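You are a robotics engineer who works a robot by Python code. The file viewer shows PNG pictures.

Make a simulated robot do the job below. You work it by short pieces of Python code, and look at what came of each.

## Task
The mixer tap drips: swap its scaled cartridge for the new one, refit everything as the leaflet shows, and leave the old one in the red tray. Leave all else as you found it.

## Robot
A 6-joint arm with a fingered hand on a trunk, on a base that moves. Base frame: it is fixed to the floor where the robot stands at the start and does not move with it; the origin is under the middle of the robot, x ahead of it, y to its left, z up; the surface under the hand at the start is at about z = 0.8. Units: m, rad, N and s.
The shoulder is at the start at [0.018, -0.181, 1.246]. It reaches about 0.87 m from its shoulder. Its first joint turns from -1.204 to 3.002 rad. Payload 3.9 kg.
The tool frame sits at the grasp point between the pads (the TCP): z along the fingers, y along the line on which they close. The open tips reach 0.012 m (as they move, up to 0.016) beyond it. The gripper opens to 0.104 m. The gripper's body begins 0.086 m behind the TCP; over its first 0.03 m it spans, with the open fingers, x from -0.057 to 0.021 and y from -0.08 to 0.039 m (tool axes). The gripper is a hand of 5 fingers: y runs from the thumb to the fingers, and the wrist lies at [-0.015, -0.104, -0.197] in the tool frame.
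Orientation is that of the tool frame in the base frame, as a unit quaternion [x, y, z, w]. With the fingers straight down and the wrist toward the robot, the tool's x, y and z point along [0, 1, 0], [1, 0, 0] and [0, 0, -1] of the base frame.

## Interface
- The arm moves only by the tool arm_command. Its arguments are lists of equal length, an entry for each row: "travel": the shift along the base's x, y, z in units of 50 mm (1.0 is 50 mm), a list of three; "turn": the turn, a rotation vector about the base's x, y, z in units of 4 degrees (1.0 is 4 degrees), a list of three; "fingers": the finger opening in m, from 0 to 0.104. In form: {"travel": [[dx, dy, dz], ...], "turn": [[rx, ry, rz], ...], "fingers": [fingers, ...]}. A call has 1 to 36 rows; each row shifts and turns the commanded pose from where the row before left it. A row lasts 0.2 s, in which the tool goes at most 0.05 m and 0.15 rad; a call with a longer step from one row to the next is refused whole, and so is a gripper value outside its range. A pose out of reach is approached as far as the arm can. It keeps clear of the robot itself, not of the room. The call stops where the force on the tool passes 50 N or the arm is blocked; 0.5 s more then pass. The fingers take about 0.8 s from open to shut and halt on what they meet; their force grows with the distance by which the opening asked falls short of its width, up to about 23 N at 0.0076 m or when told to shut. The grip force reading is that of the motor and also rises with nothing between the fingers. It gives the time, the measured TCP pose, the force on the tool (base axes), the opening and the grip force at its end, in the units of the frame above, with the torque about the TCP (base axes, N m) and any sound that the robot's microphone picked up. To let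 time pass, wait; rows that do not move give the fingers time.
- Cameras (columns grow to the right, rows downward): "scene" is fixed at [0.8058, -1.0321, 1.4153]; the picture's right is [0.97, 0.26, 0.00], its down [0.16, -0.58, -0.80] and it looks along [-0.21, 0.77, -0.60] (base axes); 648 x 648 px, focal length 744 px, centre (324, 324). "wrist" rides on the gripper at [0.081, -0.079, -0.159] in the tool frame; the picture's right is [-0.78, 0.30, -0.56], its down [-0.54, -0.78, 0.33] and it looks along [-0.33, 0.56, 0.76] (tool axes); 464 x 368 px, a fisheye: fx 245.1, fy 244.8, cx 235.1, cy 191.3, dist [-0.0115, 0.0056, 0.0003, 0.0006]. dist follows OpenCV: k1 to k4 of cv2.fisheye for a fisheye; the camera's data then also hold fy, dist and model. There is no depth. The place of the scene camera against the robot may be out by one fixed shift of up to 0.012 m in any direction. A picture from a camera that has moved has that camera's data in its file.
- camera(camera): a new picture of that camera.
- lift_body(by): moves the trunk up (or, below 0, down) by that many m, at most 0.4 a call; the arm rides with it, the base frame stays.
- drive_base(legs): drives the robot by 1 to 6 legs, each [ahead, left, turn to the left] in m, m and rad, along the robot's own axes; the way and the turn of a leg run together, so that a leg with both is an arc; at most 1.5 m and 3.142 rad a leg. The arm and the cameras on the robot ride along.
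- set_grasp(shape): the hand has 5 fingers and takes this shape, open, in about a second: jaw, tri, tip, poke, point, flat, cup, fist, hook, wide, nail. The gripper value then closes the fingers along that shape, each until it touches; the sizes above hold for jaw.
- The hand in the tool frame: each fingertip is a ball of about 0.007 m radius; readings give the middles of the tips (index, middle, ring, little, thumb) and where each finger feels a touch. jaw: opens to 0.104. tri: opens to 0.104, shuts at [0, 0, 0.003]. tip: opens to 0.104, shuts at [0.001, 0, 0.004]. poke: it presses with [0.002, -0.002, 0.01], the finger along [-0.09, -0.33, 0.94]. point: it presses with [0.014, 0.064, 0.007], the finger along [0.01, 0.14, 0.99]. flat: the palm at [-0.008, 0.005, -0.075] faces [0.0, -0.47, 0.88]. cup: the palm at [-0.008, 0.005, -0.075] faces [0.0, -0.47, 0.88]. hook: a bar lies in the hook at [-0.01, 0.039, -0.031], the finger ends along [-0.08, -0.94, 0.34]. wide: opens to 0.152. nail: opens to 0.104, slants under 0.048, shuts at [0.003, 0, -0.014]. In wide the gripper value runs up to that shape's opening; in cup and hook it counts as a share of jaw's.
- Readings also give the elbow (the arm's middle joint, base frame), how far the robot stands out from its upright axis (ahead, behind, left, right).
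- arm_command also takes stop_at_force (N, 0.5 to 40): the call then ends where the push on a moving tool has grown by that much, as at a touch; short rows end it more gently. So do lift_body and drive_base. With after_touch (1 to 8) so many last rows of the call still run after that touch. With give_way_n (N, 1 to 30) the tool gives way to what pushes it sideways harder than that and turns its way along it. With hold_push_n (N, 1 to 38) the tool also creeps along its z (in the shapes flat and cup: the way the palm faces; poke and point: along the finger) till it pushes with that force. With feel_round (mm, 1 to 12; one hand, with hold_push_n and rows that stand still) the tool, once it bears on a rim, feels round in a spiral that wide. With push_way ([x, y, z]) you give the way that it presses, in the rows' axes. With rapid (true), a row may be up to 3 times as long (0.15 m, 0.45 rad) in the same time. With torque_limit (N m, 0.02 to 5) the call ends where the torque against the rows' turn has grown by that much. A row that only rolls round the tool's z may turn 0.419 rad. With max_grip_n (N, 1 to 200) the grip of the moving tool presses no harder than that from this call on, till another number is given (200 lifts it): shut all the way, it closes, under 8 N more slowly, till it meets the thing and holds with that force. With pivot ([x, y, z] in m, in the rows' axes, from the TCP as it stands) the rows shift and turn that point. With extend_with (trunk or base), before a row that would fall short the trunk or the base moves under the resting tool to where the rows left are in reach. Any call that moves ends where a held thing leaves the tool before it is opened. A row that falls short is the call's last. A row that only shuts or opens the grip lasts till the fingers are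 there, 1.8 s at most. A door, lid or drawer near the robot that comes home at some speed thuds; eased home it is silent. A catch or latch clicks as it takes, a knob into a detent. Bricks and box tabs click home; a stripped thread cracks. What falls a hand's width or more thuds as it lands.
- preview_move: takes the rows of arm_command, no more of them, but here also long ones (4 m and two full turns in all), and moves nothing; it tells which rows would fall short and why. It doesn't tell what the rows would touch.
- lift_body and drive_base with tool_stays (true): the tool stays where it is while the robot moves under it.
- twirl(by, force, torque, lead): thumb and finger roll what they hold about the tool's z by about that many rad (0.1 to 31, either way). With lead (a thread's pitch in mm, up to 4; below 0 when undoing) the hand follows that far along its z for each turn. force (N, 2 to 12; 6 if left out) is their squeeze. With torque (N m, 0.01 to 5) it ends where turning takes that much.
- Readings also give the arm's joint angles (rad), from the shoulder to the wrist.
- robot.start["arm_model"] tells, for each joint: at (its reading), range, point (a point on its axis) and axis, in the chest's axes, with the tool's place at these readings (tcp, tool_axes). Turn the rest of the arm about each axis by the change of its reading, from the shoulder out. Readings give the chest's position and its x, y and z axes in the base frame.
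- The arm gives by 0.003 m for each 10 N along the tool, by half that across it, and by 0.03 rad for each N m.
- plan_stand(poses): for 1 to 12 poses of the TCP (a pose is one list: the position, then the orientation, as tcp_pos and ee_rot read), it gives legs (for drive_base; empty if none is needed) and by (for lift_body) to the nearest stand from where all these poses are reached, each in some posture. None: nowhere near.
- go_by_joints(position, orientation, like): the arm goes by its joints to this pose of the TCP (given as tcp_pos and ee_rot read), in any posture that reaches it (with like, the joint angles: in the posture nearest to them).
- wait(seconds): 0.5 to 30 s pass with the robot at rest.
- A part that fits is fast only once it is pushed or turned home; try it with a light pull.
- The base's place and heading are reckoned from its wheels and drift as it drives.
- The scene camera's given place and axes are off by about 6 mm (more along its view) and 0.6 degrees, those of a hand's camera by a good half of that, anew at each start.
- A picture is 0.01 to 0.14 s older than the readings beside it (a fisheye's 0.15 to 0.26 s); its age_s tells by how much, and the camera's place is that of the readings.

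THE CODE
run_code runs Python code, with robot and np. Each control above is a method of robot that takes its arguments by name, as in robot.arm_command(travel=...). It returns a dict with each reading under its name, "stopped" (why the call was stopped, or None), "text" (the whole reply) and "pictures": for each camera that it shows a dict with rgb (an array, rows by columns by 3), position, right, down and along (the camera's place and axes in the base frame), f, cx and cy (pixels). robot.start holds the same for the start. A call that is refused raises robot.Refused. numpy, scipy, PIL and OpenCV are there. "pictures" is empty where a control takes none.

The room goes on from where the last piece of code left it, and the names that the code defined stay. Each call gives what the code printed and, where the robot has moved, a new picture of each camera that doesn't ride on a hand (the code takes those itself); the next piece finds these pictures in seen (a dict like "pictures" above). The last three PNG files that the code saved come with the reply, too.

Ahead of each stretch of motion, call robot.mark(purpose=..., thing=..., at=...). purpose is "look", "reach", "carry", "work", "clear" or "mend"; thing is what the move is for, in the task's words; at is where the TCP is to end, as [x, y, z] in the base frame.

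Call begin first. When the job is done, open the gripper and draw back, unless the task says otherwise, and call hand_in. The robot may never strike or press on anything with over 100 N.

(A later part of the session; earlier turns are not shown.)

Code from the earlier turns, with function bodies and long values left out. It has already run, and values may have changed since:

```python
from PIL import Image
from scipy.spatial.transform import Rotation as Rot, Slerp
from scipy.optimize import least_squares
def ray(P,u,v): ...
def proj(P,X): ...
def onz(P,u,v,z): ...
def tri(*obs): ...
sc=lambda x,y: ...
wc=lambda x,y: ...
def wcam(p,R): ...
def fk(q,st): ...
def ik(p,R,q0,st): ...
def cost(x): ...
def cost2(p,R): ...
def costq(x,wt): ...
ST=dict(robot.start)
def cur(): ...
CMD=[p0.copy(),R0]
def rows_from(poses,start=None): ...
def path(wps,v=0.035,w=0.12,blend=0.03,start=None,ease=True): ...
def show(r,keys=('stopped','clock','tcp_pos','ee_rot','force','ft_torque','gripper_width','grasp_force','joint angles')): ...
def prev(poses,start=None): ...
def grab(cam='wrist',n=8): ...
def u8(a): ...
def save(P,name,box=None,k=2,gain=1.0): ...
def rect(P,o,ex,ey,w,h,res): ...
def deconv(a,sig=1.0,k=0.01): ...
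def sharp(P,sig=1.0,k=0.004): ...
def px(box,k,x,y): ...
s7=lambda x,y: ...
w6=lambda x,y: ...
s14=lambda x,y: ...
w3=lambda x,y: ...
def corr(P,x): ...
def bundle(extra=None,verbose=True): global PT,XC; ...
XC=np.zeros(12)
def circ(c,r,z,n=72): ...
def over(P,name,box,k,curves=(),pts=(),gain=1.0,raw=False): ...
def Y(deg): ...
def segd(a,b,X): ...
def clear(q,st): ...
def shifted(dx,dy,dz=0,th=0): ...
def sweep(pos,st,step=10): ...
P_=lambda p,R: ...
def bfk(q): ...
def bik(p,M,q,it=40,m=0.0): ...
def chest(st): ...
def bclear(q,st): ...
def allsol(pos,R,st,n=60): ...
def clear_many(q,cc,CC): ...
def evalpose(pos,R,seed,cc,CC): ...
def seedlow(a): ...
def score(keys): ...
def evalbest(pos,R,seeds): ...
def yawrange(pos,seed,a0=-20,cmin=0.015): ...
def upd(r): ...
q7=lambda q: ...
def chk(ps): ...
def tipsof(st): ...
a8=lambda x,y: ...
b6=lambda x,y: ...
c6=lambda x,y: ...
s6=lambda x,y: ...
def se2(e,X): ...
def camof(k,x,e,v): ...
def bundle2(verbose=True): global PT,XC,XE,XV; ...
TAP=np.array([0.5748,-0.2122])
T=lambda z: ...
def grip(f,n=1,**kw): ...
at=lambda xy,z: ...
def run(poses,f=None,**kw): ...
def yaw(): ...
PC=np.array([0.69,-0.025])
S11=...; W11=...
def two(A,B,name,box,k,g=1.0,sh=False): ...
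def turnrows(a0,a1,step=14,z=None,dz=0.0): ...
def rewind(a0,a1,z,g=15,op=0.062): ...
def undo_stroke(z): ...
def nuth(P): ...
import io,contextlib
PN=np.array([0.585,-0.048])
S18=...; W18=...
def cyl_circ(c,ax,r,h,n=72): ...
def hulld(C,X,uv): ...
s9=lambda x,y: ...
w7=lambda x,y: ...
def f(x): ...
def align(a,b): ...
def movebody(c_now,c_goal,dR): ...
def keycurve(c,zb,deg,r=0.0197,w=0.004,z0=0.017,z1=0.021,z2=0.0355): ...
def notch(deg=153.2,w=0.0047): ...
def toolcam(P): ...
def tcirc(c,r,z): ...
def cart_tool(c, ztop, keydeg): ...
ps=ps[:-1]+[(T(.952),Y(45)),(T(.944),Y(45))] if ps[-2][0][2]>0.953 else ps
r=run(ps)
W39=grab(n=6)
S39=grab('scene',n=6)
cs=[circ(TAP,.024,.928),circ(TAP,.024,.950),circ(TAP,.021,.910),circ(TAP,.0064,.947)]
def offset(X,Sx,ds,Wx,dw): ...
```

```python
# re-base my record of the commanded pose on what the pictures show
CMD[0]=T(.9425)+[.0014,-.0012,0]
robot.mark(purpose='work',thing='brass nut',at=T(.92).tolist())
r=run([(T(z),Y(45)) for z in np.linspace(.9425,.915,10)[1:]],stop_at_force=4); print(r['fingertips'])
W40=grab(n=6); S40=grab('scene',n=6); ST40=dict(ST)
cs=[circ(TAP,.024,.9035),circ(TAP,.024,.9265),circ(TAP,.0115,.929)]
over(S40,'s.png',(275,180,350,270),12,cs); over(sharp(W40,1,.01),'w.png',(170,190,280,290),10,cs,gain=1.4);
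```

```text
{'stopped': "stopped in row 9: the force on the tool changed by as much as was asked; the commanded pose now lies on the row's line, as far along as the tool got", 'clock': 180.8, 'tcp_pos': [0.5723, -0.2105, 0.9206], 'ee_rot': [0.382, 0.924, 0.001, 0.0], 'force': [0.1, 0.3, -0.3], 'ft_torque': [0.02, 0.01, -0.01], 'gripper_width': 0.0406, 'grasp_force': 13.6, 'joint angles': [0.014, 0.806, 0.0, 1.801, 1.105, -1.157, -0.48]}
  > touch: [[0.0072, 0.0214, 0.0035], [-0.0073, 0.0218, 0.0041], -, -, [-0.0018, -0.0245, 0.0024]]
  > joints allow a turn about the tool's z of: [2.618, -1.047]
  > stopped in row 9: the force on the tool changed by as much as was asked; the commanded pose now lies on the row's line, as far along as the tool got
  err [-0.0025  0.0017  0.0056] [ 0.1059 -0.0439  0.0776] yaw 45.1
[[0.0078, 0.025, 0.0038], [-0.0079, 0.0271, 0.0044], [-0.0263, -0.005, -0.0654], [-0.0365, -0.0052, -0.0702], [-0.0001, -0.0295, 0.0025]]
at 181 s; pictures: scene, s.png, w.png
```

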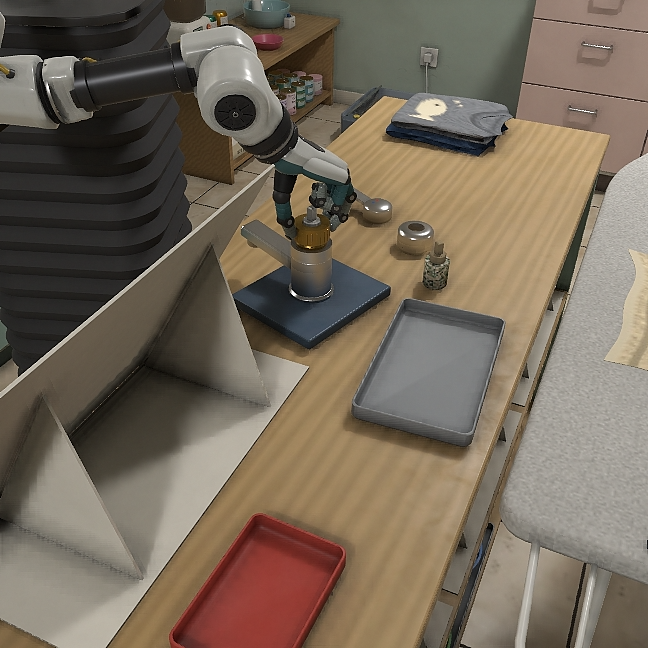

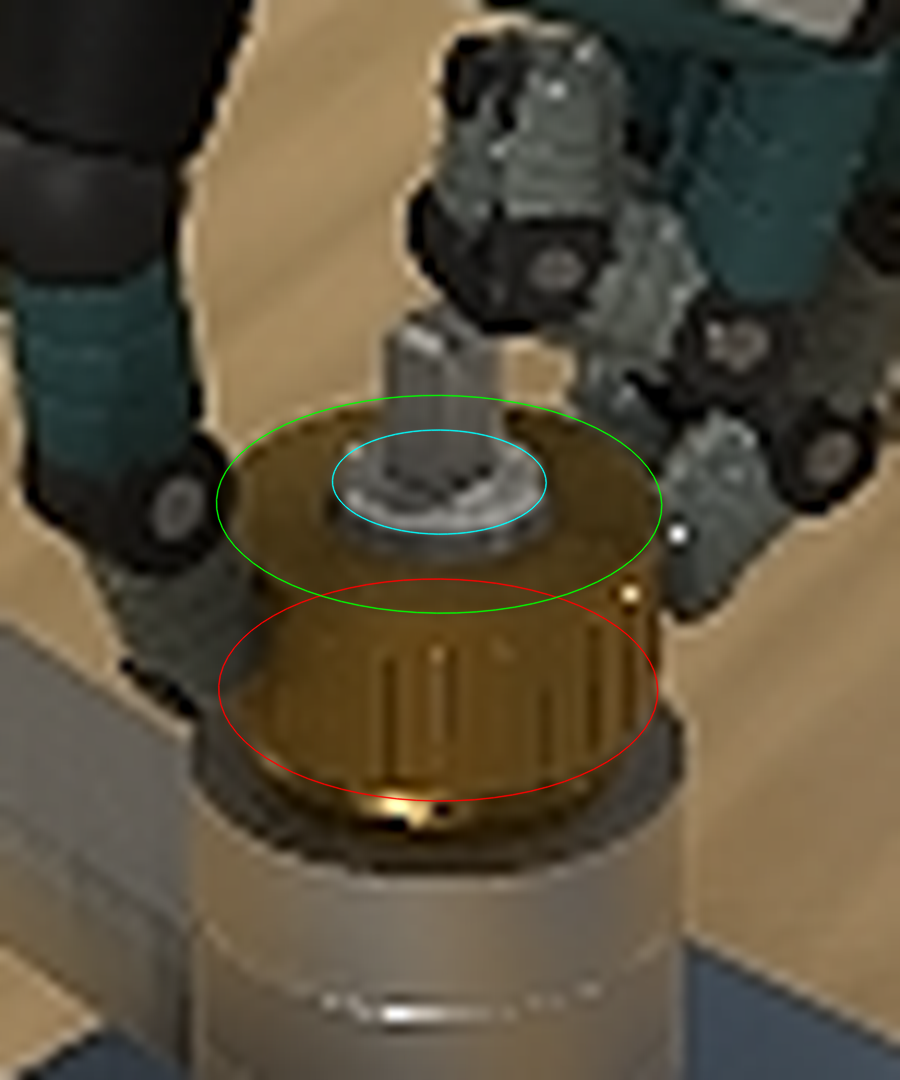

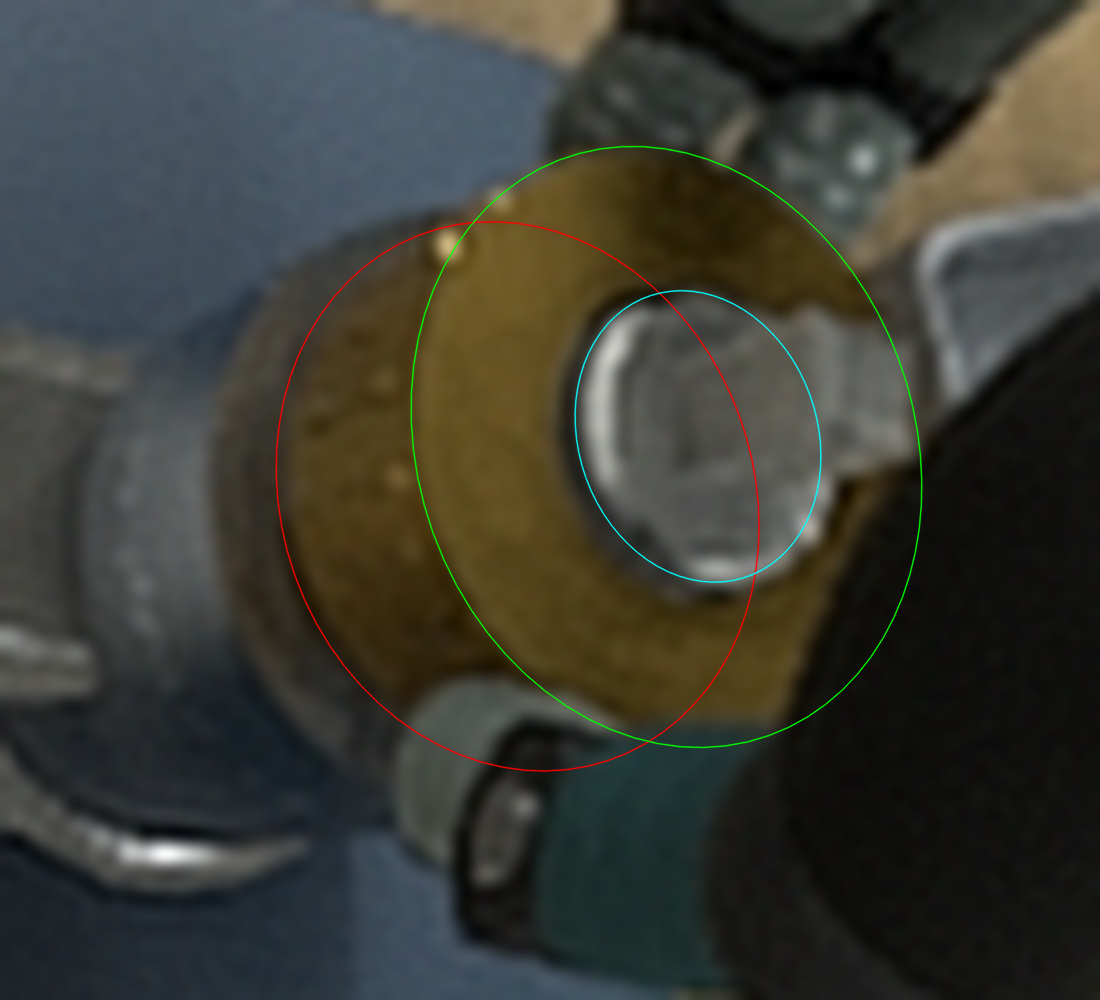

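```python
CMD[0]=CMD[0]+[-.0014,.0012,0]   # the TCP's own place again
rows=turnrows(45,-85,step=12); p0_=CMD[0].copy(); ax=np.array([TAP[0],TAP[1],p0_[2]]); offt=Y(45).inv().apply(p0_-ax)*0.7
rows=[(ax+R.apply(offt)+(p0_-ax)*0.3*(1-i/len(rows)),R) for i,(p,R) in enumerate(rows)]
r=run(rows,hold_push_n=3,torque_limit=0.3); print(r['fingertips'])
DONE=[45-yaw()]
W41=grab(n=4); S41=grab('scene',n=4)
two(W40,W41,'w.png',(170,170,290,300),6,1.4,True); two(S40,S41,'s.png',(270,180,350,280),9)
```

```text
{'stopped': None, 'clock': 183.6, 'tcp_pos': [0.577, -0.2114, 0.9187], 'ee_rot': [0.999, 0.041, 0.001, 0.0], 'force': [0.6, -0.8, 3.1], 'ft_torque': [0.01, -0.02, 0.03], 'gripper_width': 0.0403, 'grasp_force': 14.9, 'joint angles': [0.321, 0.12, 0.0, 1.51, -0.557, -1.827, 1.48]}
  > touch: [[0.0068, 0.0209, 0.0044], [-0.0077, 0.0225, 0.003], -, -, [0.0, -0.0233, 0.0015]]
  > joints allow a turn about the tool's z of: [0.349, -3.316]
  err [ 0.001   0.0006 -0.002 ] [ 0.005  -0.1145 -0.2997] yaw -85.3
[[0.0087, 0.0259, 0.0034], [-0.01, 0.0264, 0.0027], [-0.0263, -0.005, -0.0654], [-0.0365, -0.0052, -0.0702], [0.0003, -0.0275, 0.0023]]
at 184 s; pictures: scene, w.png, s.png
```

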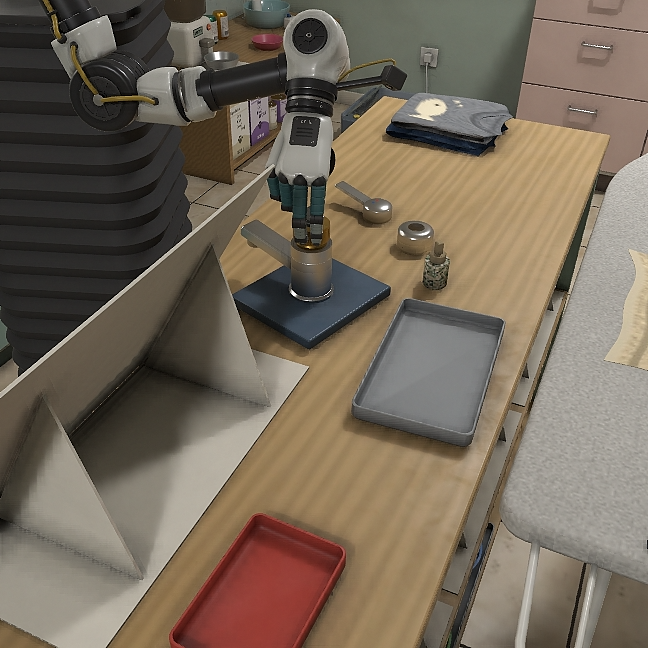

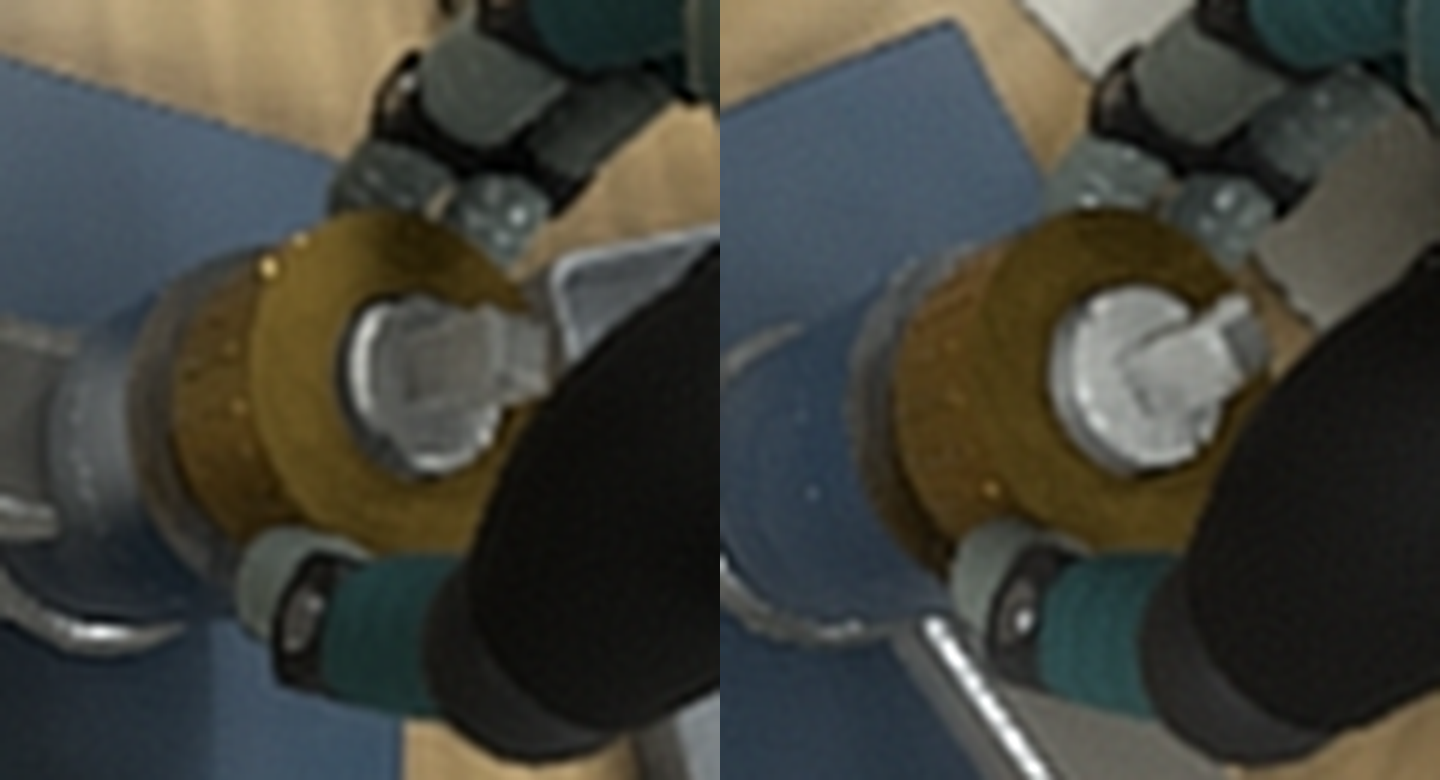

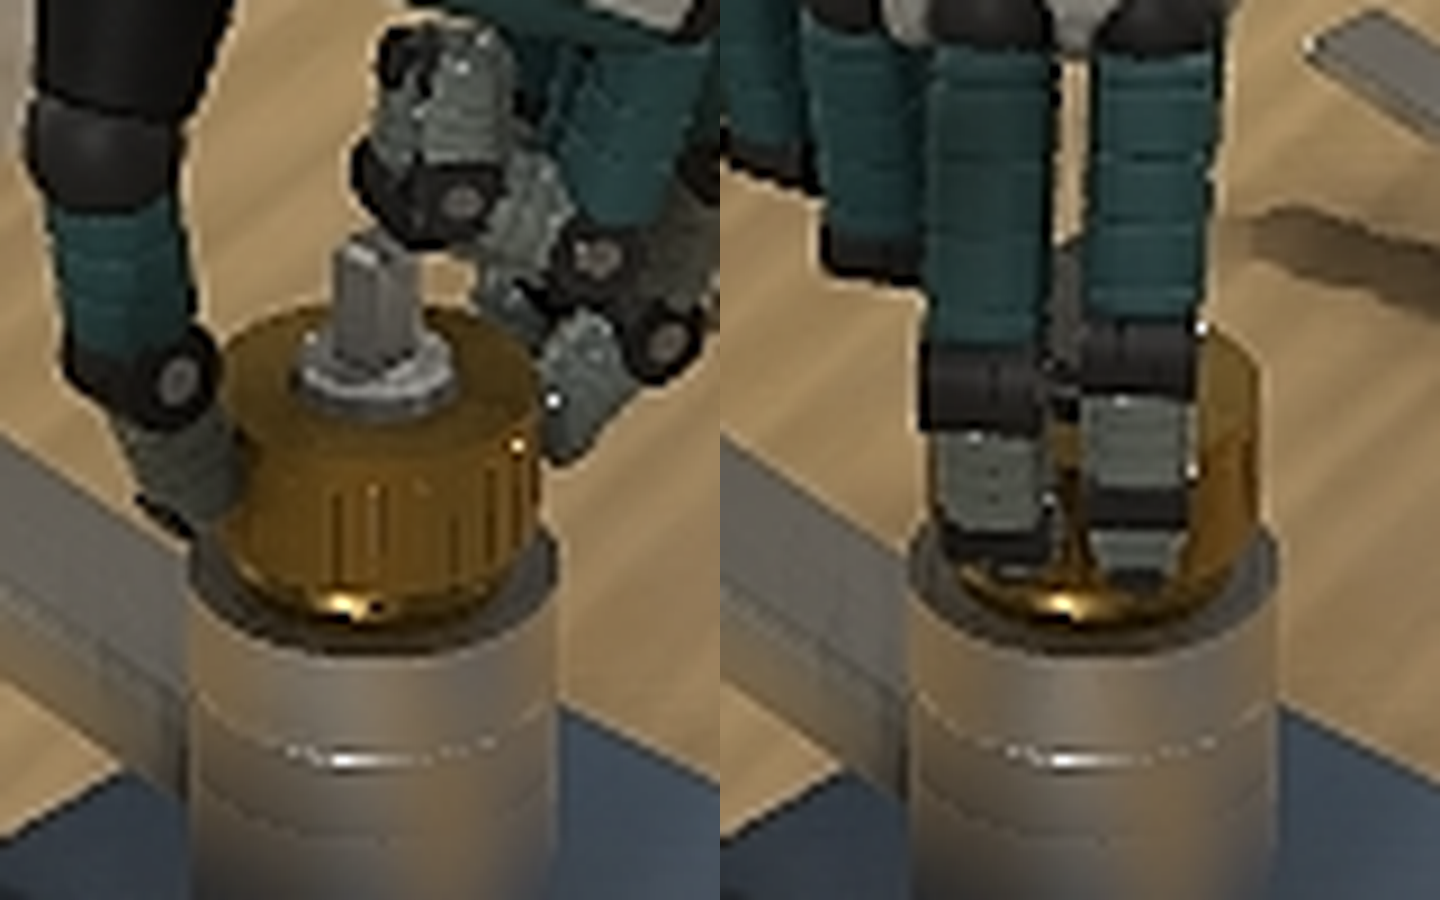

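```python
def rewind2(a1,z,g=15,op=0.062):
    a0=yaw(); p=CMD[0].copy(); n=int(np.ceil(abs(a1-a0)/20))+1; wt=np.ones(n); wt[0]=wt[-1]=.5; s=np.cumsum(wt)/wt.sum()
    rows=[(p,CMD[1])]+[(p+(T(z)-p)*t,Y(a0+(a1-a0)*t)) for t in s]; rows.append(rows[-1])
    return run(rows,f=[op]*(len(rows)-1)+[0.0],max_grip_n=g)
SN=[S40]
def do_stroke(z,tl=0.3):
    with contextlib.redirect_stdout(io.StringIO()) as buf:
        rewind2(45,z); a=(ST['tcp_pos'],ST['force'],ST['gripper_width']); SN.append(grab('scene',n=3))
        r=run(turnrows(45,-85,step=14),hold_push_n=3,torque_limit=tl); DONE.append(45-yaw())
    print(round(sum(DONE)),a,'->',ST['tcp_pos'],ST['force'],ST['ft_torque'],ST['stopped'],[l for l in buf.getvalue().split('\n') if 'heard' in l])
for i in range(3):
    do_stroke(.9185-.0005*i)
    if ST['stopped']: break
def strip(Ps,name,box,k):
    Image.fromarray(np.hstack([np.array(Image.fromarray(u8(P['rgb'][box[1]:box[3],box[0]:box[2]])).resize(((box[2]-box[0])*k,(box[3]-box[1])*k),Image.LANCZOS)) for P in Ps])).save(name)
strip(SN+[S11],'s.png',(303,200,333,260),10)
```

```text
260 ([0.5753, -0.212, 0.9169], [0.4, -0.5, -0.5], 0.0399) -> [0.5741, -0.2129, 0.9176] [-1.5, -1.7, 3.0] [0.03, -0.01, 0.04] None []
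391 ([0.5758, -0.2114, 0.9162], [0.5, 1.7, -0.1], 0.0399) -> [0.576, -0.213, 0.9156] [3.6, -4.9, 3.3] [-0.06, 0.0, 0.04] None []
521 ([0.5757, -0.2107, 0.9156], [-0.5, -1.2, -0.3], 0.0398) -> [0.5748, -0.2139, 0.9156] [0.2, -5.5, 1.9] [-0.06, -0.01, 0.05] None []
at 205 s; pictures: scene, s.png
```

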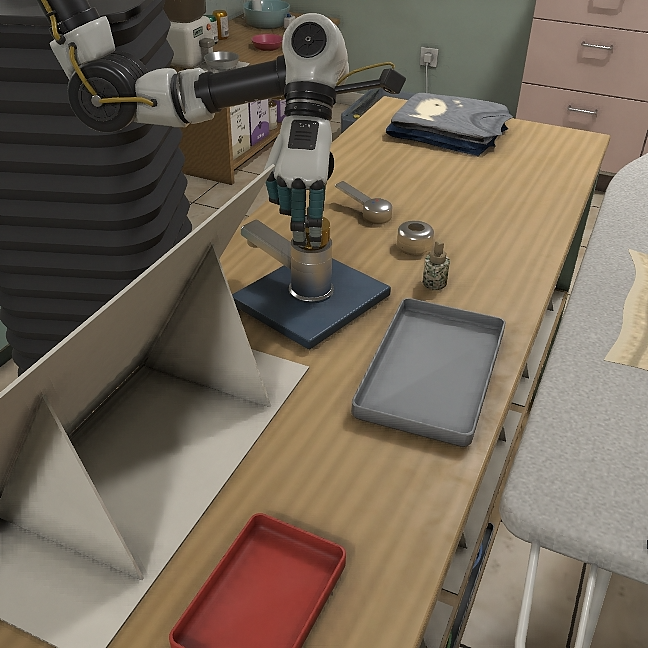

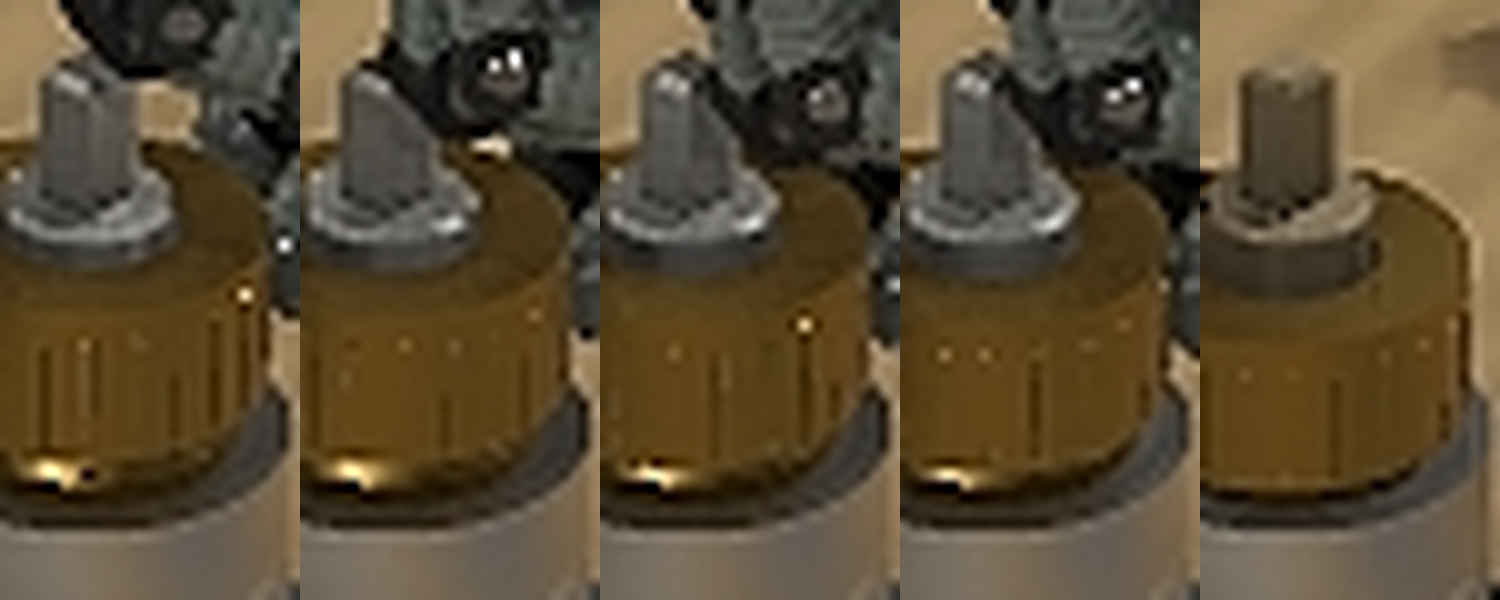

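```python
CMD[0]=CMD[0]+[.0004,.0007,0]
for i in range(4):
    do_stroke(.9175-.0004*i)
    if ST['stopped']: break
strip(SN[-4:]+[S11],'s.png',(303,200,333,260),10)
```

```text
651 ([0.5761, -0.2104, 0.9141], [0.6, -0.8, -0.6], 0.0384) -> [0.5756, -0.2136, 0.9129] [-1.8, -5.3, 2.8] [-0.08, 0.0, 0.03] None []
781 ([0.5764, -0.2114, 0.9159], [0.0, -1.1, 0.4], 0.0394) -> [0.576, -0.2137, 0.9164] [-0.3, -6.2, 3.0] [-0.08, -0.01, 0.04] None []
911 ([0.5752, -0.2079, 0.9136], [0.4, 2.5, 0.3], 0.0386) -> [0.5769, -0.2118, 0.9123] [2.9, -8.0, 2.0] [-0.16, 0.0, 0.02] None []
1042 ([0.5764, -0.2081, 0.9157], [-0.2, 0.3, 0.9], 0.0401) -> [0.5749, -0.2134, 0.9143] [-1.0, -8.2, 3.5] [-0.02, 0.05, 0.08] None []
at 235 s; pictures: scene, s.png
```

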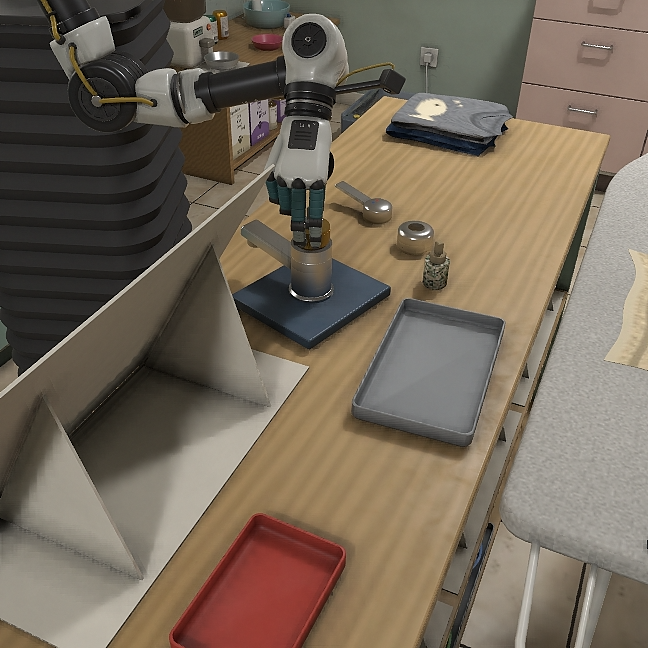

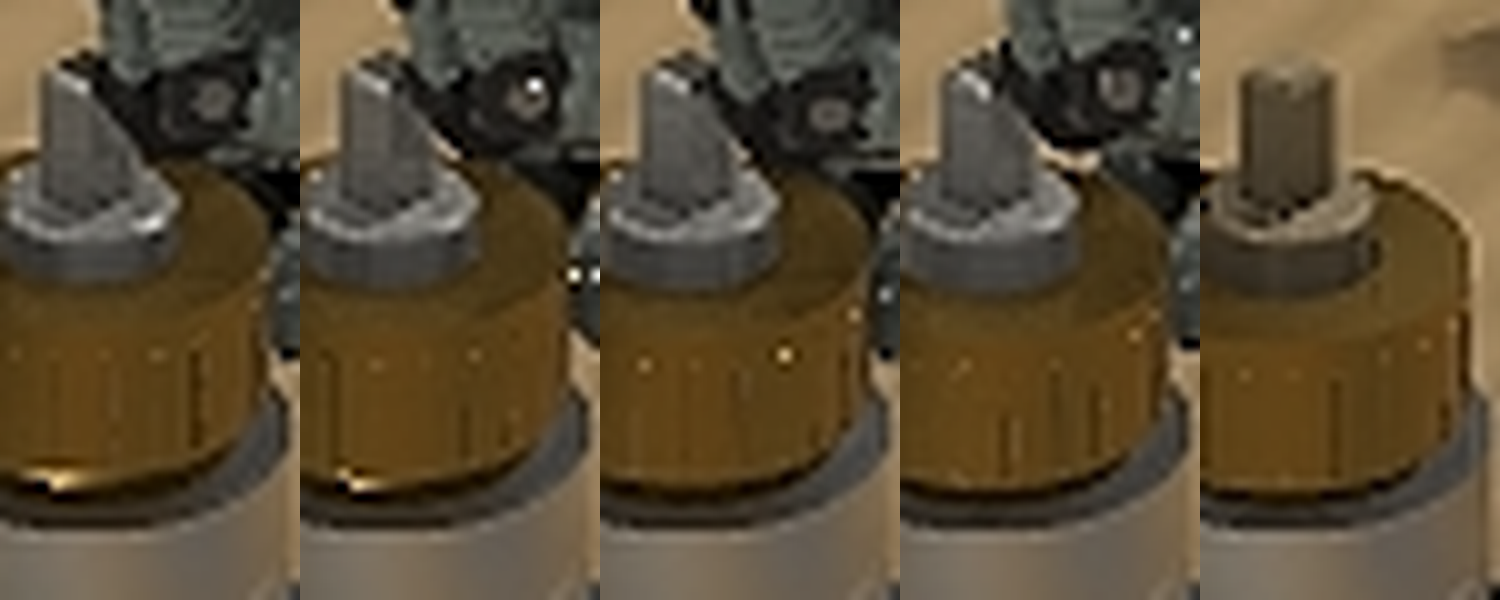

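```python
CMD[0]=np.array([.5760,-.2088,.9140])
r=rewind2(35,.9150,g=23); SN.append(grab('scene',n=3))
r=run(turnrows(35,-80,step=6,dz=-0.0006),torque_limit=0.4); DONE.append(35-yaw()); print(sum(DONE))
W42=grab(n=4); S42=grab('scene',n=4)
strip(SN[-2:]+[S42,S11],'s.png',(290,200,333,260),9)
```

```text
{'stopped': None, 'clock': 240.7, 'tcp_pos': [0.5742, -0.2128, 0.9134], 'ee_rot': [0.463, 0.886, -0.002, -0.001], 'force': [0.8, 0.7, -0.4], 'ft_torque': [0.0, -0.01, -0.02], 'gripper_width': 0.0371, 'grasp_force': 23.0, 'joint angles': [-0.03, 0.775, 0.0, 1.836, 0.948, -1.107, -0.271]}
  > touch: [[0.0078, 0.0239, 0.0042], [-0.0083, 0.0226, 0.0042], -, -, [0.001, -0.0216, 0.0026]]
  > joints allow a turn about the tool's z of: [2.443, -1.396]
  err [-0.0006 -0.0006 -0.0016] [-0.1504  0.2075 -0.1807] yaw 34.8
{'stopped': 'stopped in row 16: the torque grew by the amount asked; the commanded pose is now the measured one', 'clock': 245.1, 'tcp_pos': [0.5735, -0.213, 0.914], 'ee_rot': [0.925, 0.379, 0.0, -0.003], 'force': [-0.9, 0.4, 0.0], 'ft_torque': [0.01, -0.03, 0.38], 'gripper_width': 0.0352, 'grasp_force': 23.0, 'joint angles': [0.105, 0.236, 0.0, 1.785, -0.291, -1.518, 0.953]}
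  > touch: [[0.0081, 0.0226, 0.005], [-0.0071, 0.0214, 0.0044], -, -, [-0.0001, -0.0232, 0.0031]]
  > joints allow a turn about the tool's z of: [1.047, -2.793]
  > stopped in row 16: the torque grew by the amount asked; the commanded pose is now the measured one
  err [-0.0013 -0.0008 -0.0004] [ 0.3478  0.0304 34.5606] yaw -45.4
1121.9
at 245 s; pictures: scene, s.png
```

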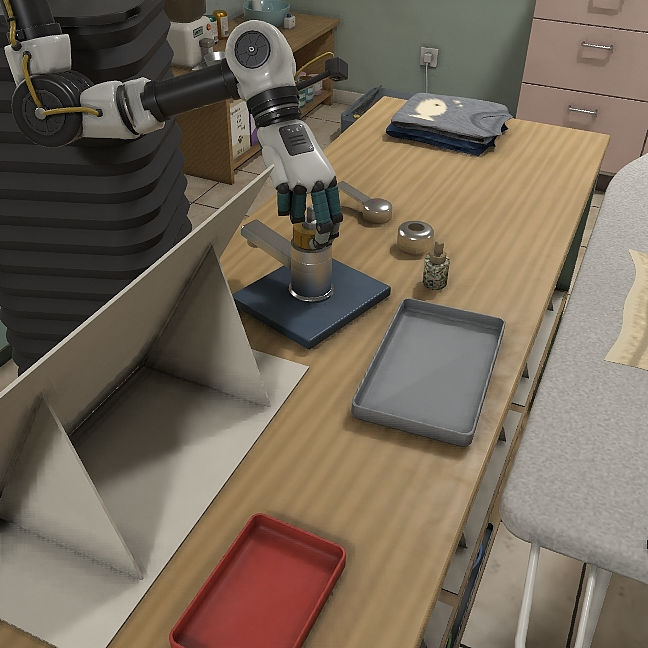

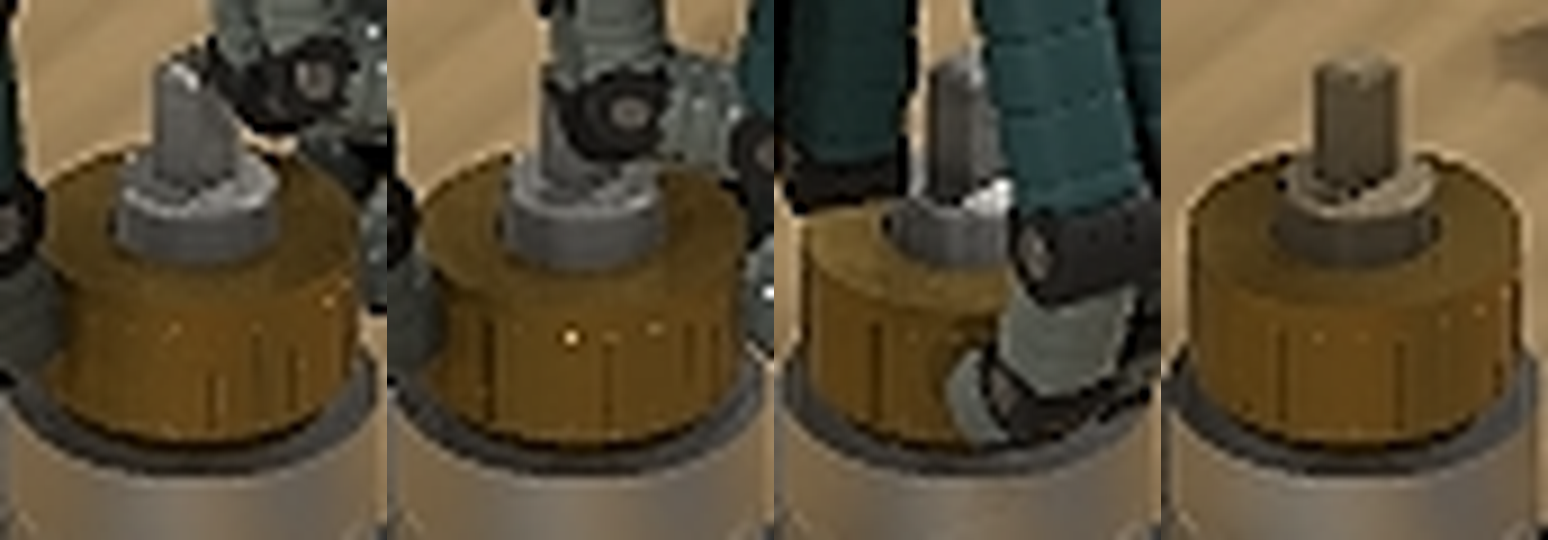

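```python
p,R=CMD[0].copy(),CMD[1]; y0=yaw()
r=run([(p,Rot.from_euler('z',-a,degrees=True)*R) for a in np.arange(1.5,15.1,1.5)],torque_limit=0.25); print(y0-yaw(),r['fingertips'])
W43=grab(n=6); S43=grab('scene',n=6)
strip([S42,S43,S11],'s.png',(290,200,333,260),11); two(W42,W43,'w.png',(170,170,290,300),6,1.4,True)
```

```text
{'stopped': 'stopped in row 10: the torque grew by the amount asked; the commanded pose is now the measured one', 'clock': 249.5, 'tcp_pos': [0.5726, -0.2132, 0.9128], 'ee_rot': [0.959, 0.285, 0.0, -0.004], 'force': [-2.6, -1.1, -0.4], 'ft_torque': [-0.01, 0.0, 0.6], 'gripper_width': 0.0353, 'grasp_force': 22.8, 'joint angles': [0.157, 0.188, 0.0, 1.721, -0.394, -1.604, 1.098]}
  > touch: [[0.0069, 0.0229, 0.0031], [-0.0066, 0.0217, 0.0038], -, -, [0.0021, -0.0232, 0.0033]]
  > joints allow a turn about the tool's z of: [0.873, -2.967]
  > stopped in row 10: the torque grew by the amount asked; the commanded pose is now the measured one
  err [-0.0009 -0.0002 -0.0012] [0.1034 0.0628 3.5417] yaw -56.9
11.5 [[0.0086, 0.0276, 0.0044], [-0.0086, 0.0254, 0.0041], [-0.0256, -0.0039, -0.0648], [-0.0367, -0.0058, -0.0696], [0.0003, -0.028, 0.0037]]
at 249 s; pictures: scene, s.png, w.png
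```

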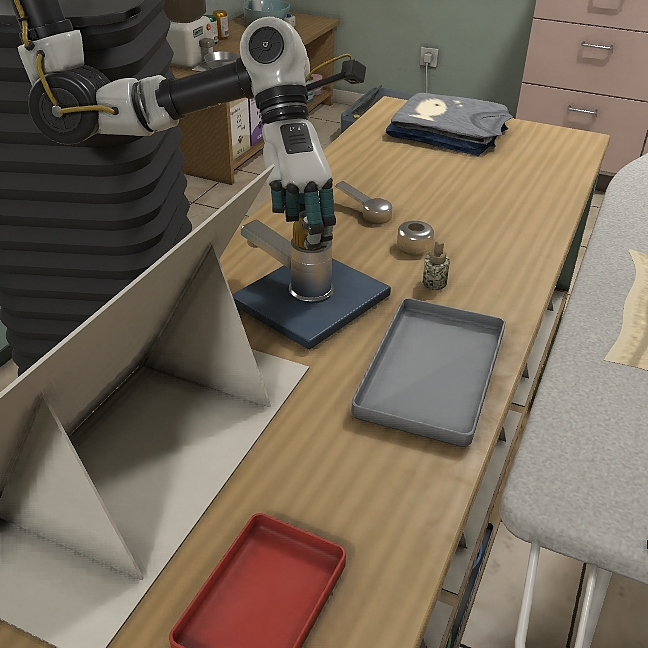

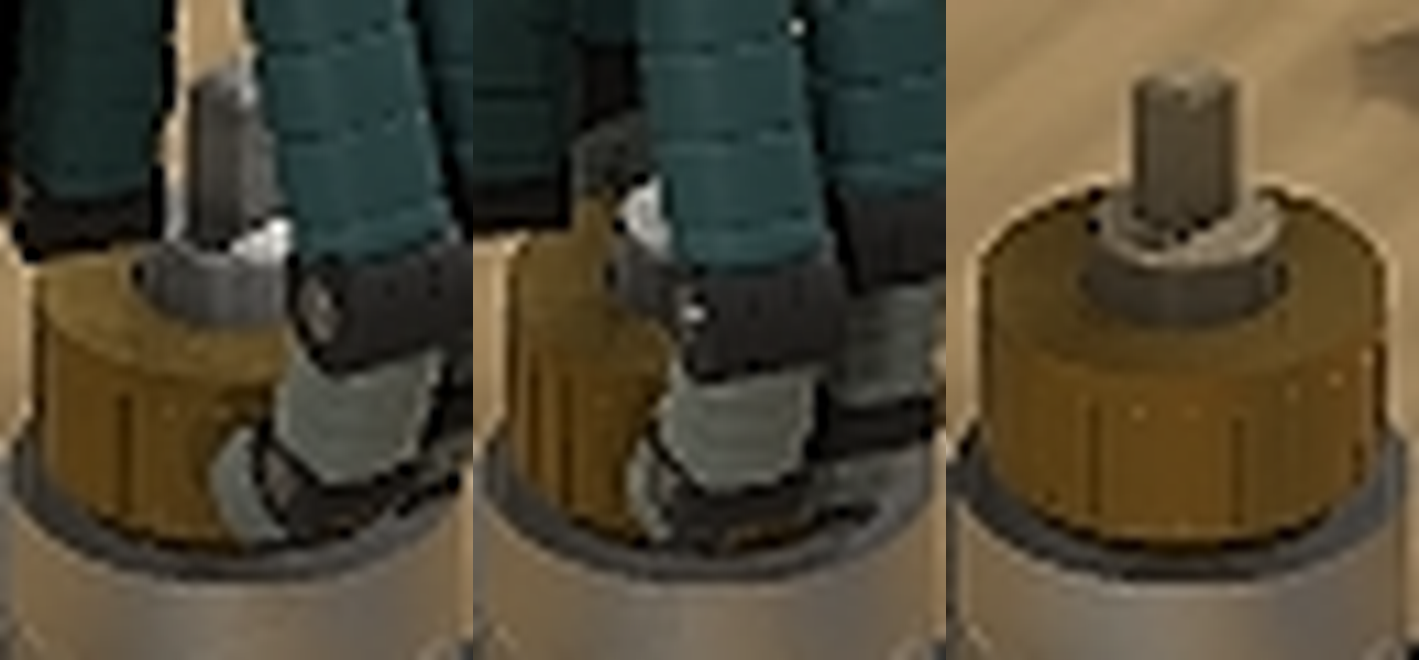

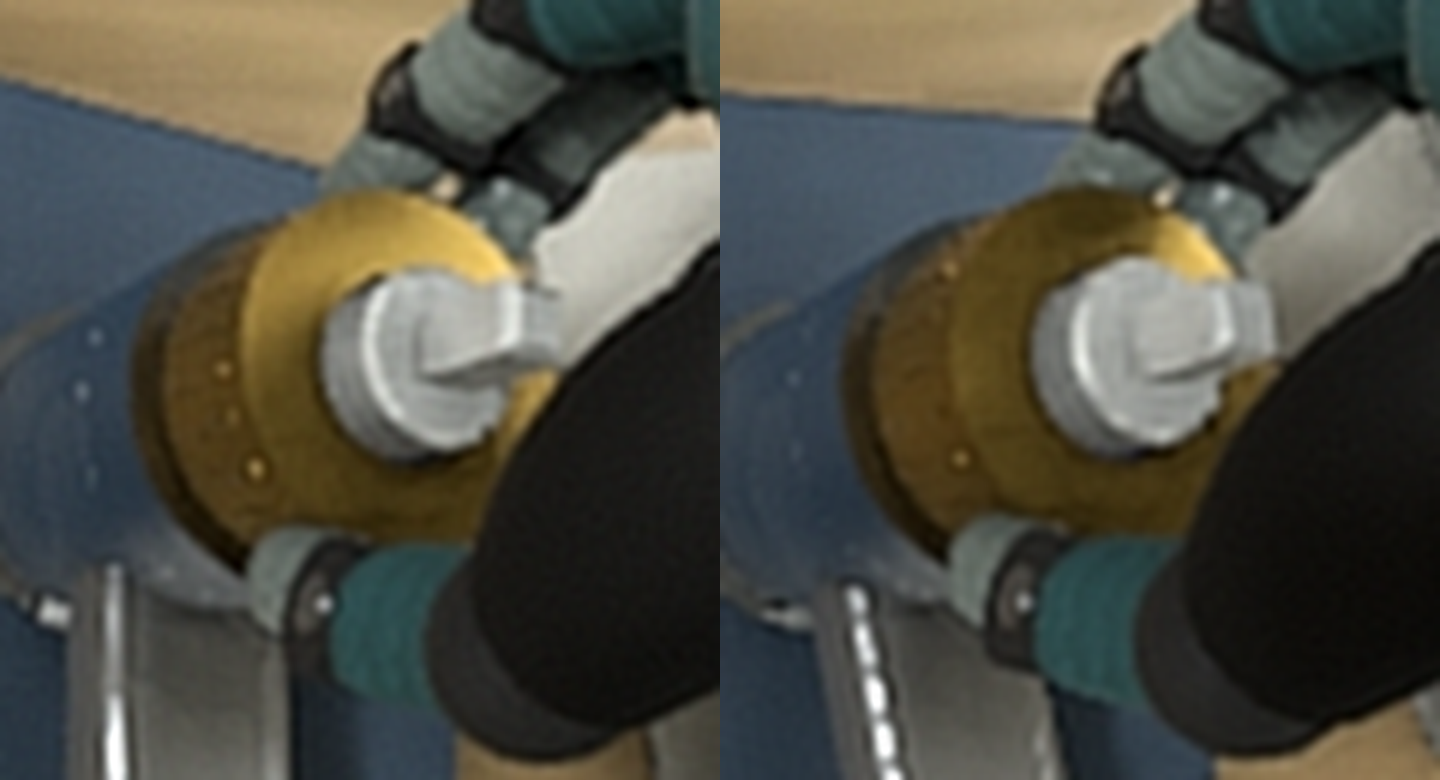

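```python
robot.mark(purpose='clear',thing='brass nut',at=T(.975).tolist())
r=grip(0.066,1)
robot.mark(purpose='reach',thing='chrome cover',at=at(PC,.8215).tolist())
ps=path([(T(.977),Y(-45)),(np.array([.61,-.14,.972]),Y(-15)),(at(PC,.905),Y(20)),(at(PC,.8215),Y(20))],v=0.038,w=0.13,blend=0.018); chk(ps); print(np.array([p for p,R in ps])); r=prev(ps)
if 'every row' in r['text']:
    n=len(ps); r=run(ps,f=np.interp(np.arange(n),[0,3],[.066,.074])); print(r['fingertips'])
    W44=grab(n=4); S44=grab('scene',n=8)
    two(W11,W44,'w.png',(160,170,290,300),6,1.4,True); two(S11,S44,'s.png',(280,180,450,300),4)
```

```text
{'stopped': None, 'clock': 250.8, 'tcp_pos': [0.5736, -0.2128, 0.9146], 'ee_rot': [0.961, 0.276, -0.001, -0.004], 'force': [-0.8, 0.5, -0.4], 'ft_torque': [-0.01, 0.0, 0.04], 'gripper_width': 0.0689, 'grasp_force': 0.0, 'joint angles': [0.164, 0.185, 0.0, 1.716, -0.401, -1.613, 1.11]}
  > mean force: [-0.92, -0.62, -0.79]
  > joints allow a turn about the tool's z of: [0.873, -2.967]
  err [0.001  0.0004 0.0018] [-0.0336  0.114  -1.0536] yaw -58.0
  tips [[0.0078, 0.0408, 0.0044], [-0.0084, 0.0397, 0.0048], [-0.0259, -0.0077, -0.0552], [-0.0364, -0.0076, -0.0636], [0.0001, -0.0418, 0.0026]]
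chk: rows 14 max err 0.0000 min clear 0.066 min margin 0.34 end q [ 0.45  0.02  1.15  0.15 -0.96 -0.22]
[[ 0.5732 -0.2129  0.9295]
 [ 0.5747 -0.2118  0.9654]
 [ 0.581  -0.1996  0.9761]
 [ 0.5895 -0.182   0.9749]
 [ 0.5981 -0.1645  0.9737]
 [ 0.6067 -0.1469  0.9724]
 [ 0.62   -0.1256  0.9636]
 [ 0.6367 -0.1017  0.9497]
 [ 0.6533 -0.0777  0.9357]
 [ 0.67   -0.0538  0.9218]
 [ 0.6857 -0.0311  0.9066]
 [ 0.69   -0.025   0.8754]
 [ 0.69   -0.025   0.8382]
 [ 0.69   -0.025   0.8215]]
every row is in reach
fingertips at the last pose, as now bent (base frame): [[0.725, -0.004, 0.818], [0.731, -0.02, 0.818], [0.692, -0.051, 0.878], [0.695, -0.062, 0.886], [0.65, -0.039, 0.819]]
{'stopped': None, 'clock': 254.3, 'tcp_pos': [0.6905, -0.0234, 0.8226], 'ee_rot': [0.581, 0.814, -0.001, 0.0], 'force': [0.1, -0.3, -0.8], 'ft_torque': [0.02, 0.0, 0.01], 'gripper_width': 0.0766, 'grasp_force': 0.1, 'joint angles': [0.436, 0.007, 0.0, 1.175, 0.117, -0.972, -0.188]}
  > joints allow a turn about the tool's z of: [1.571, -0.873]
  err [0.0005 0.0016 0.0011] [-0.0939  0.0657 -1.0354] yaw 19.0
[[0.0085, 0.0439, 0.0038], [-0.0092, 0.044, 0.0043], [-0.0256, -0.0073, -0.0551], [-0.0356, -0.0092, -0.061], [0.0002, -0.0449, 0.0034]]
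at 254 s; pictures: scene, w.png, s.png
```

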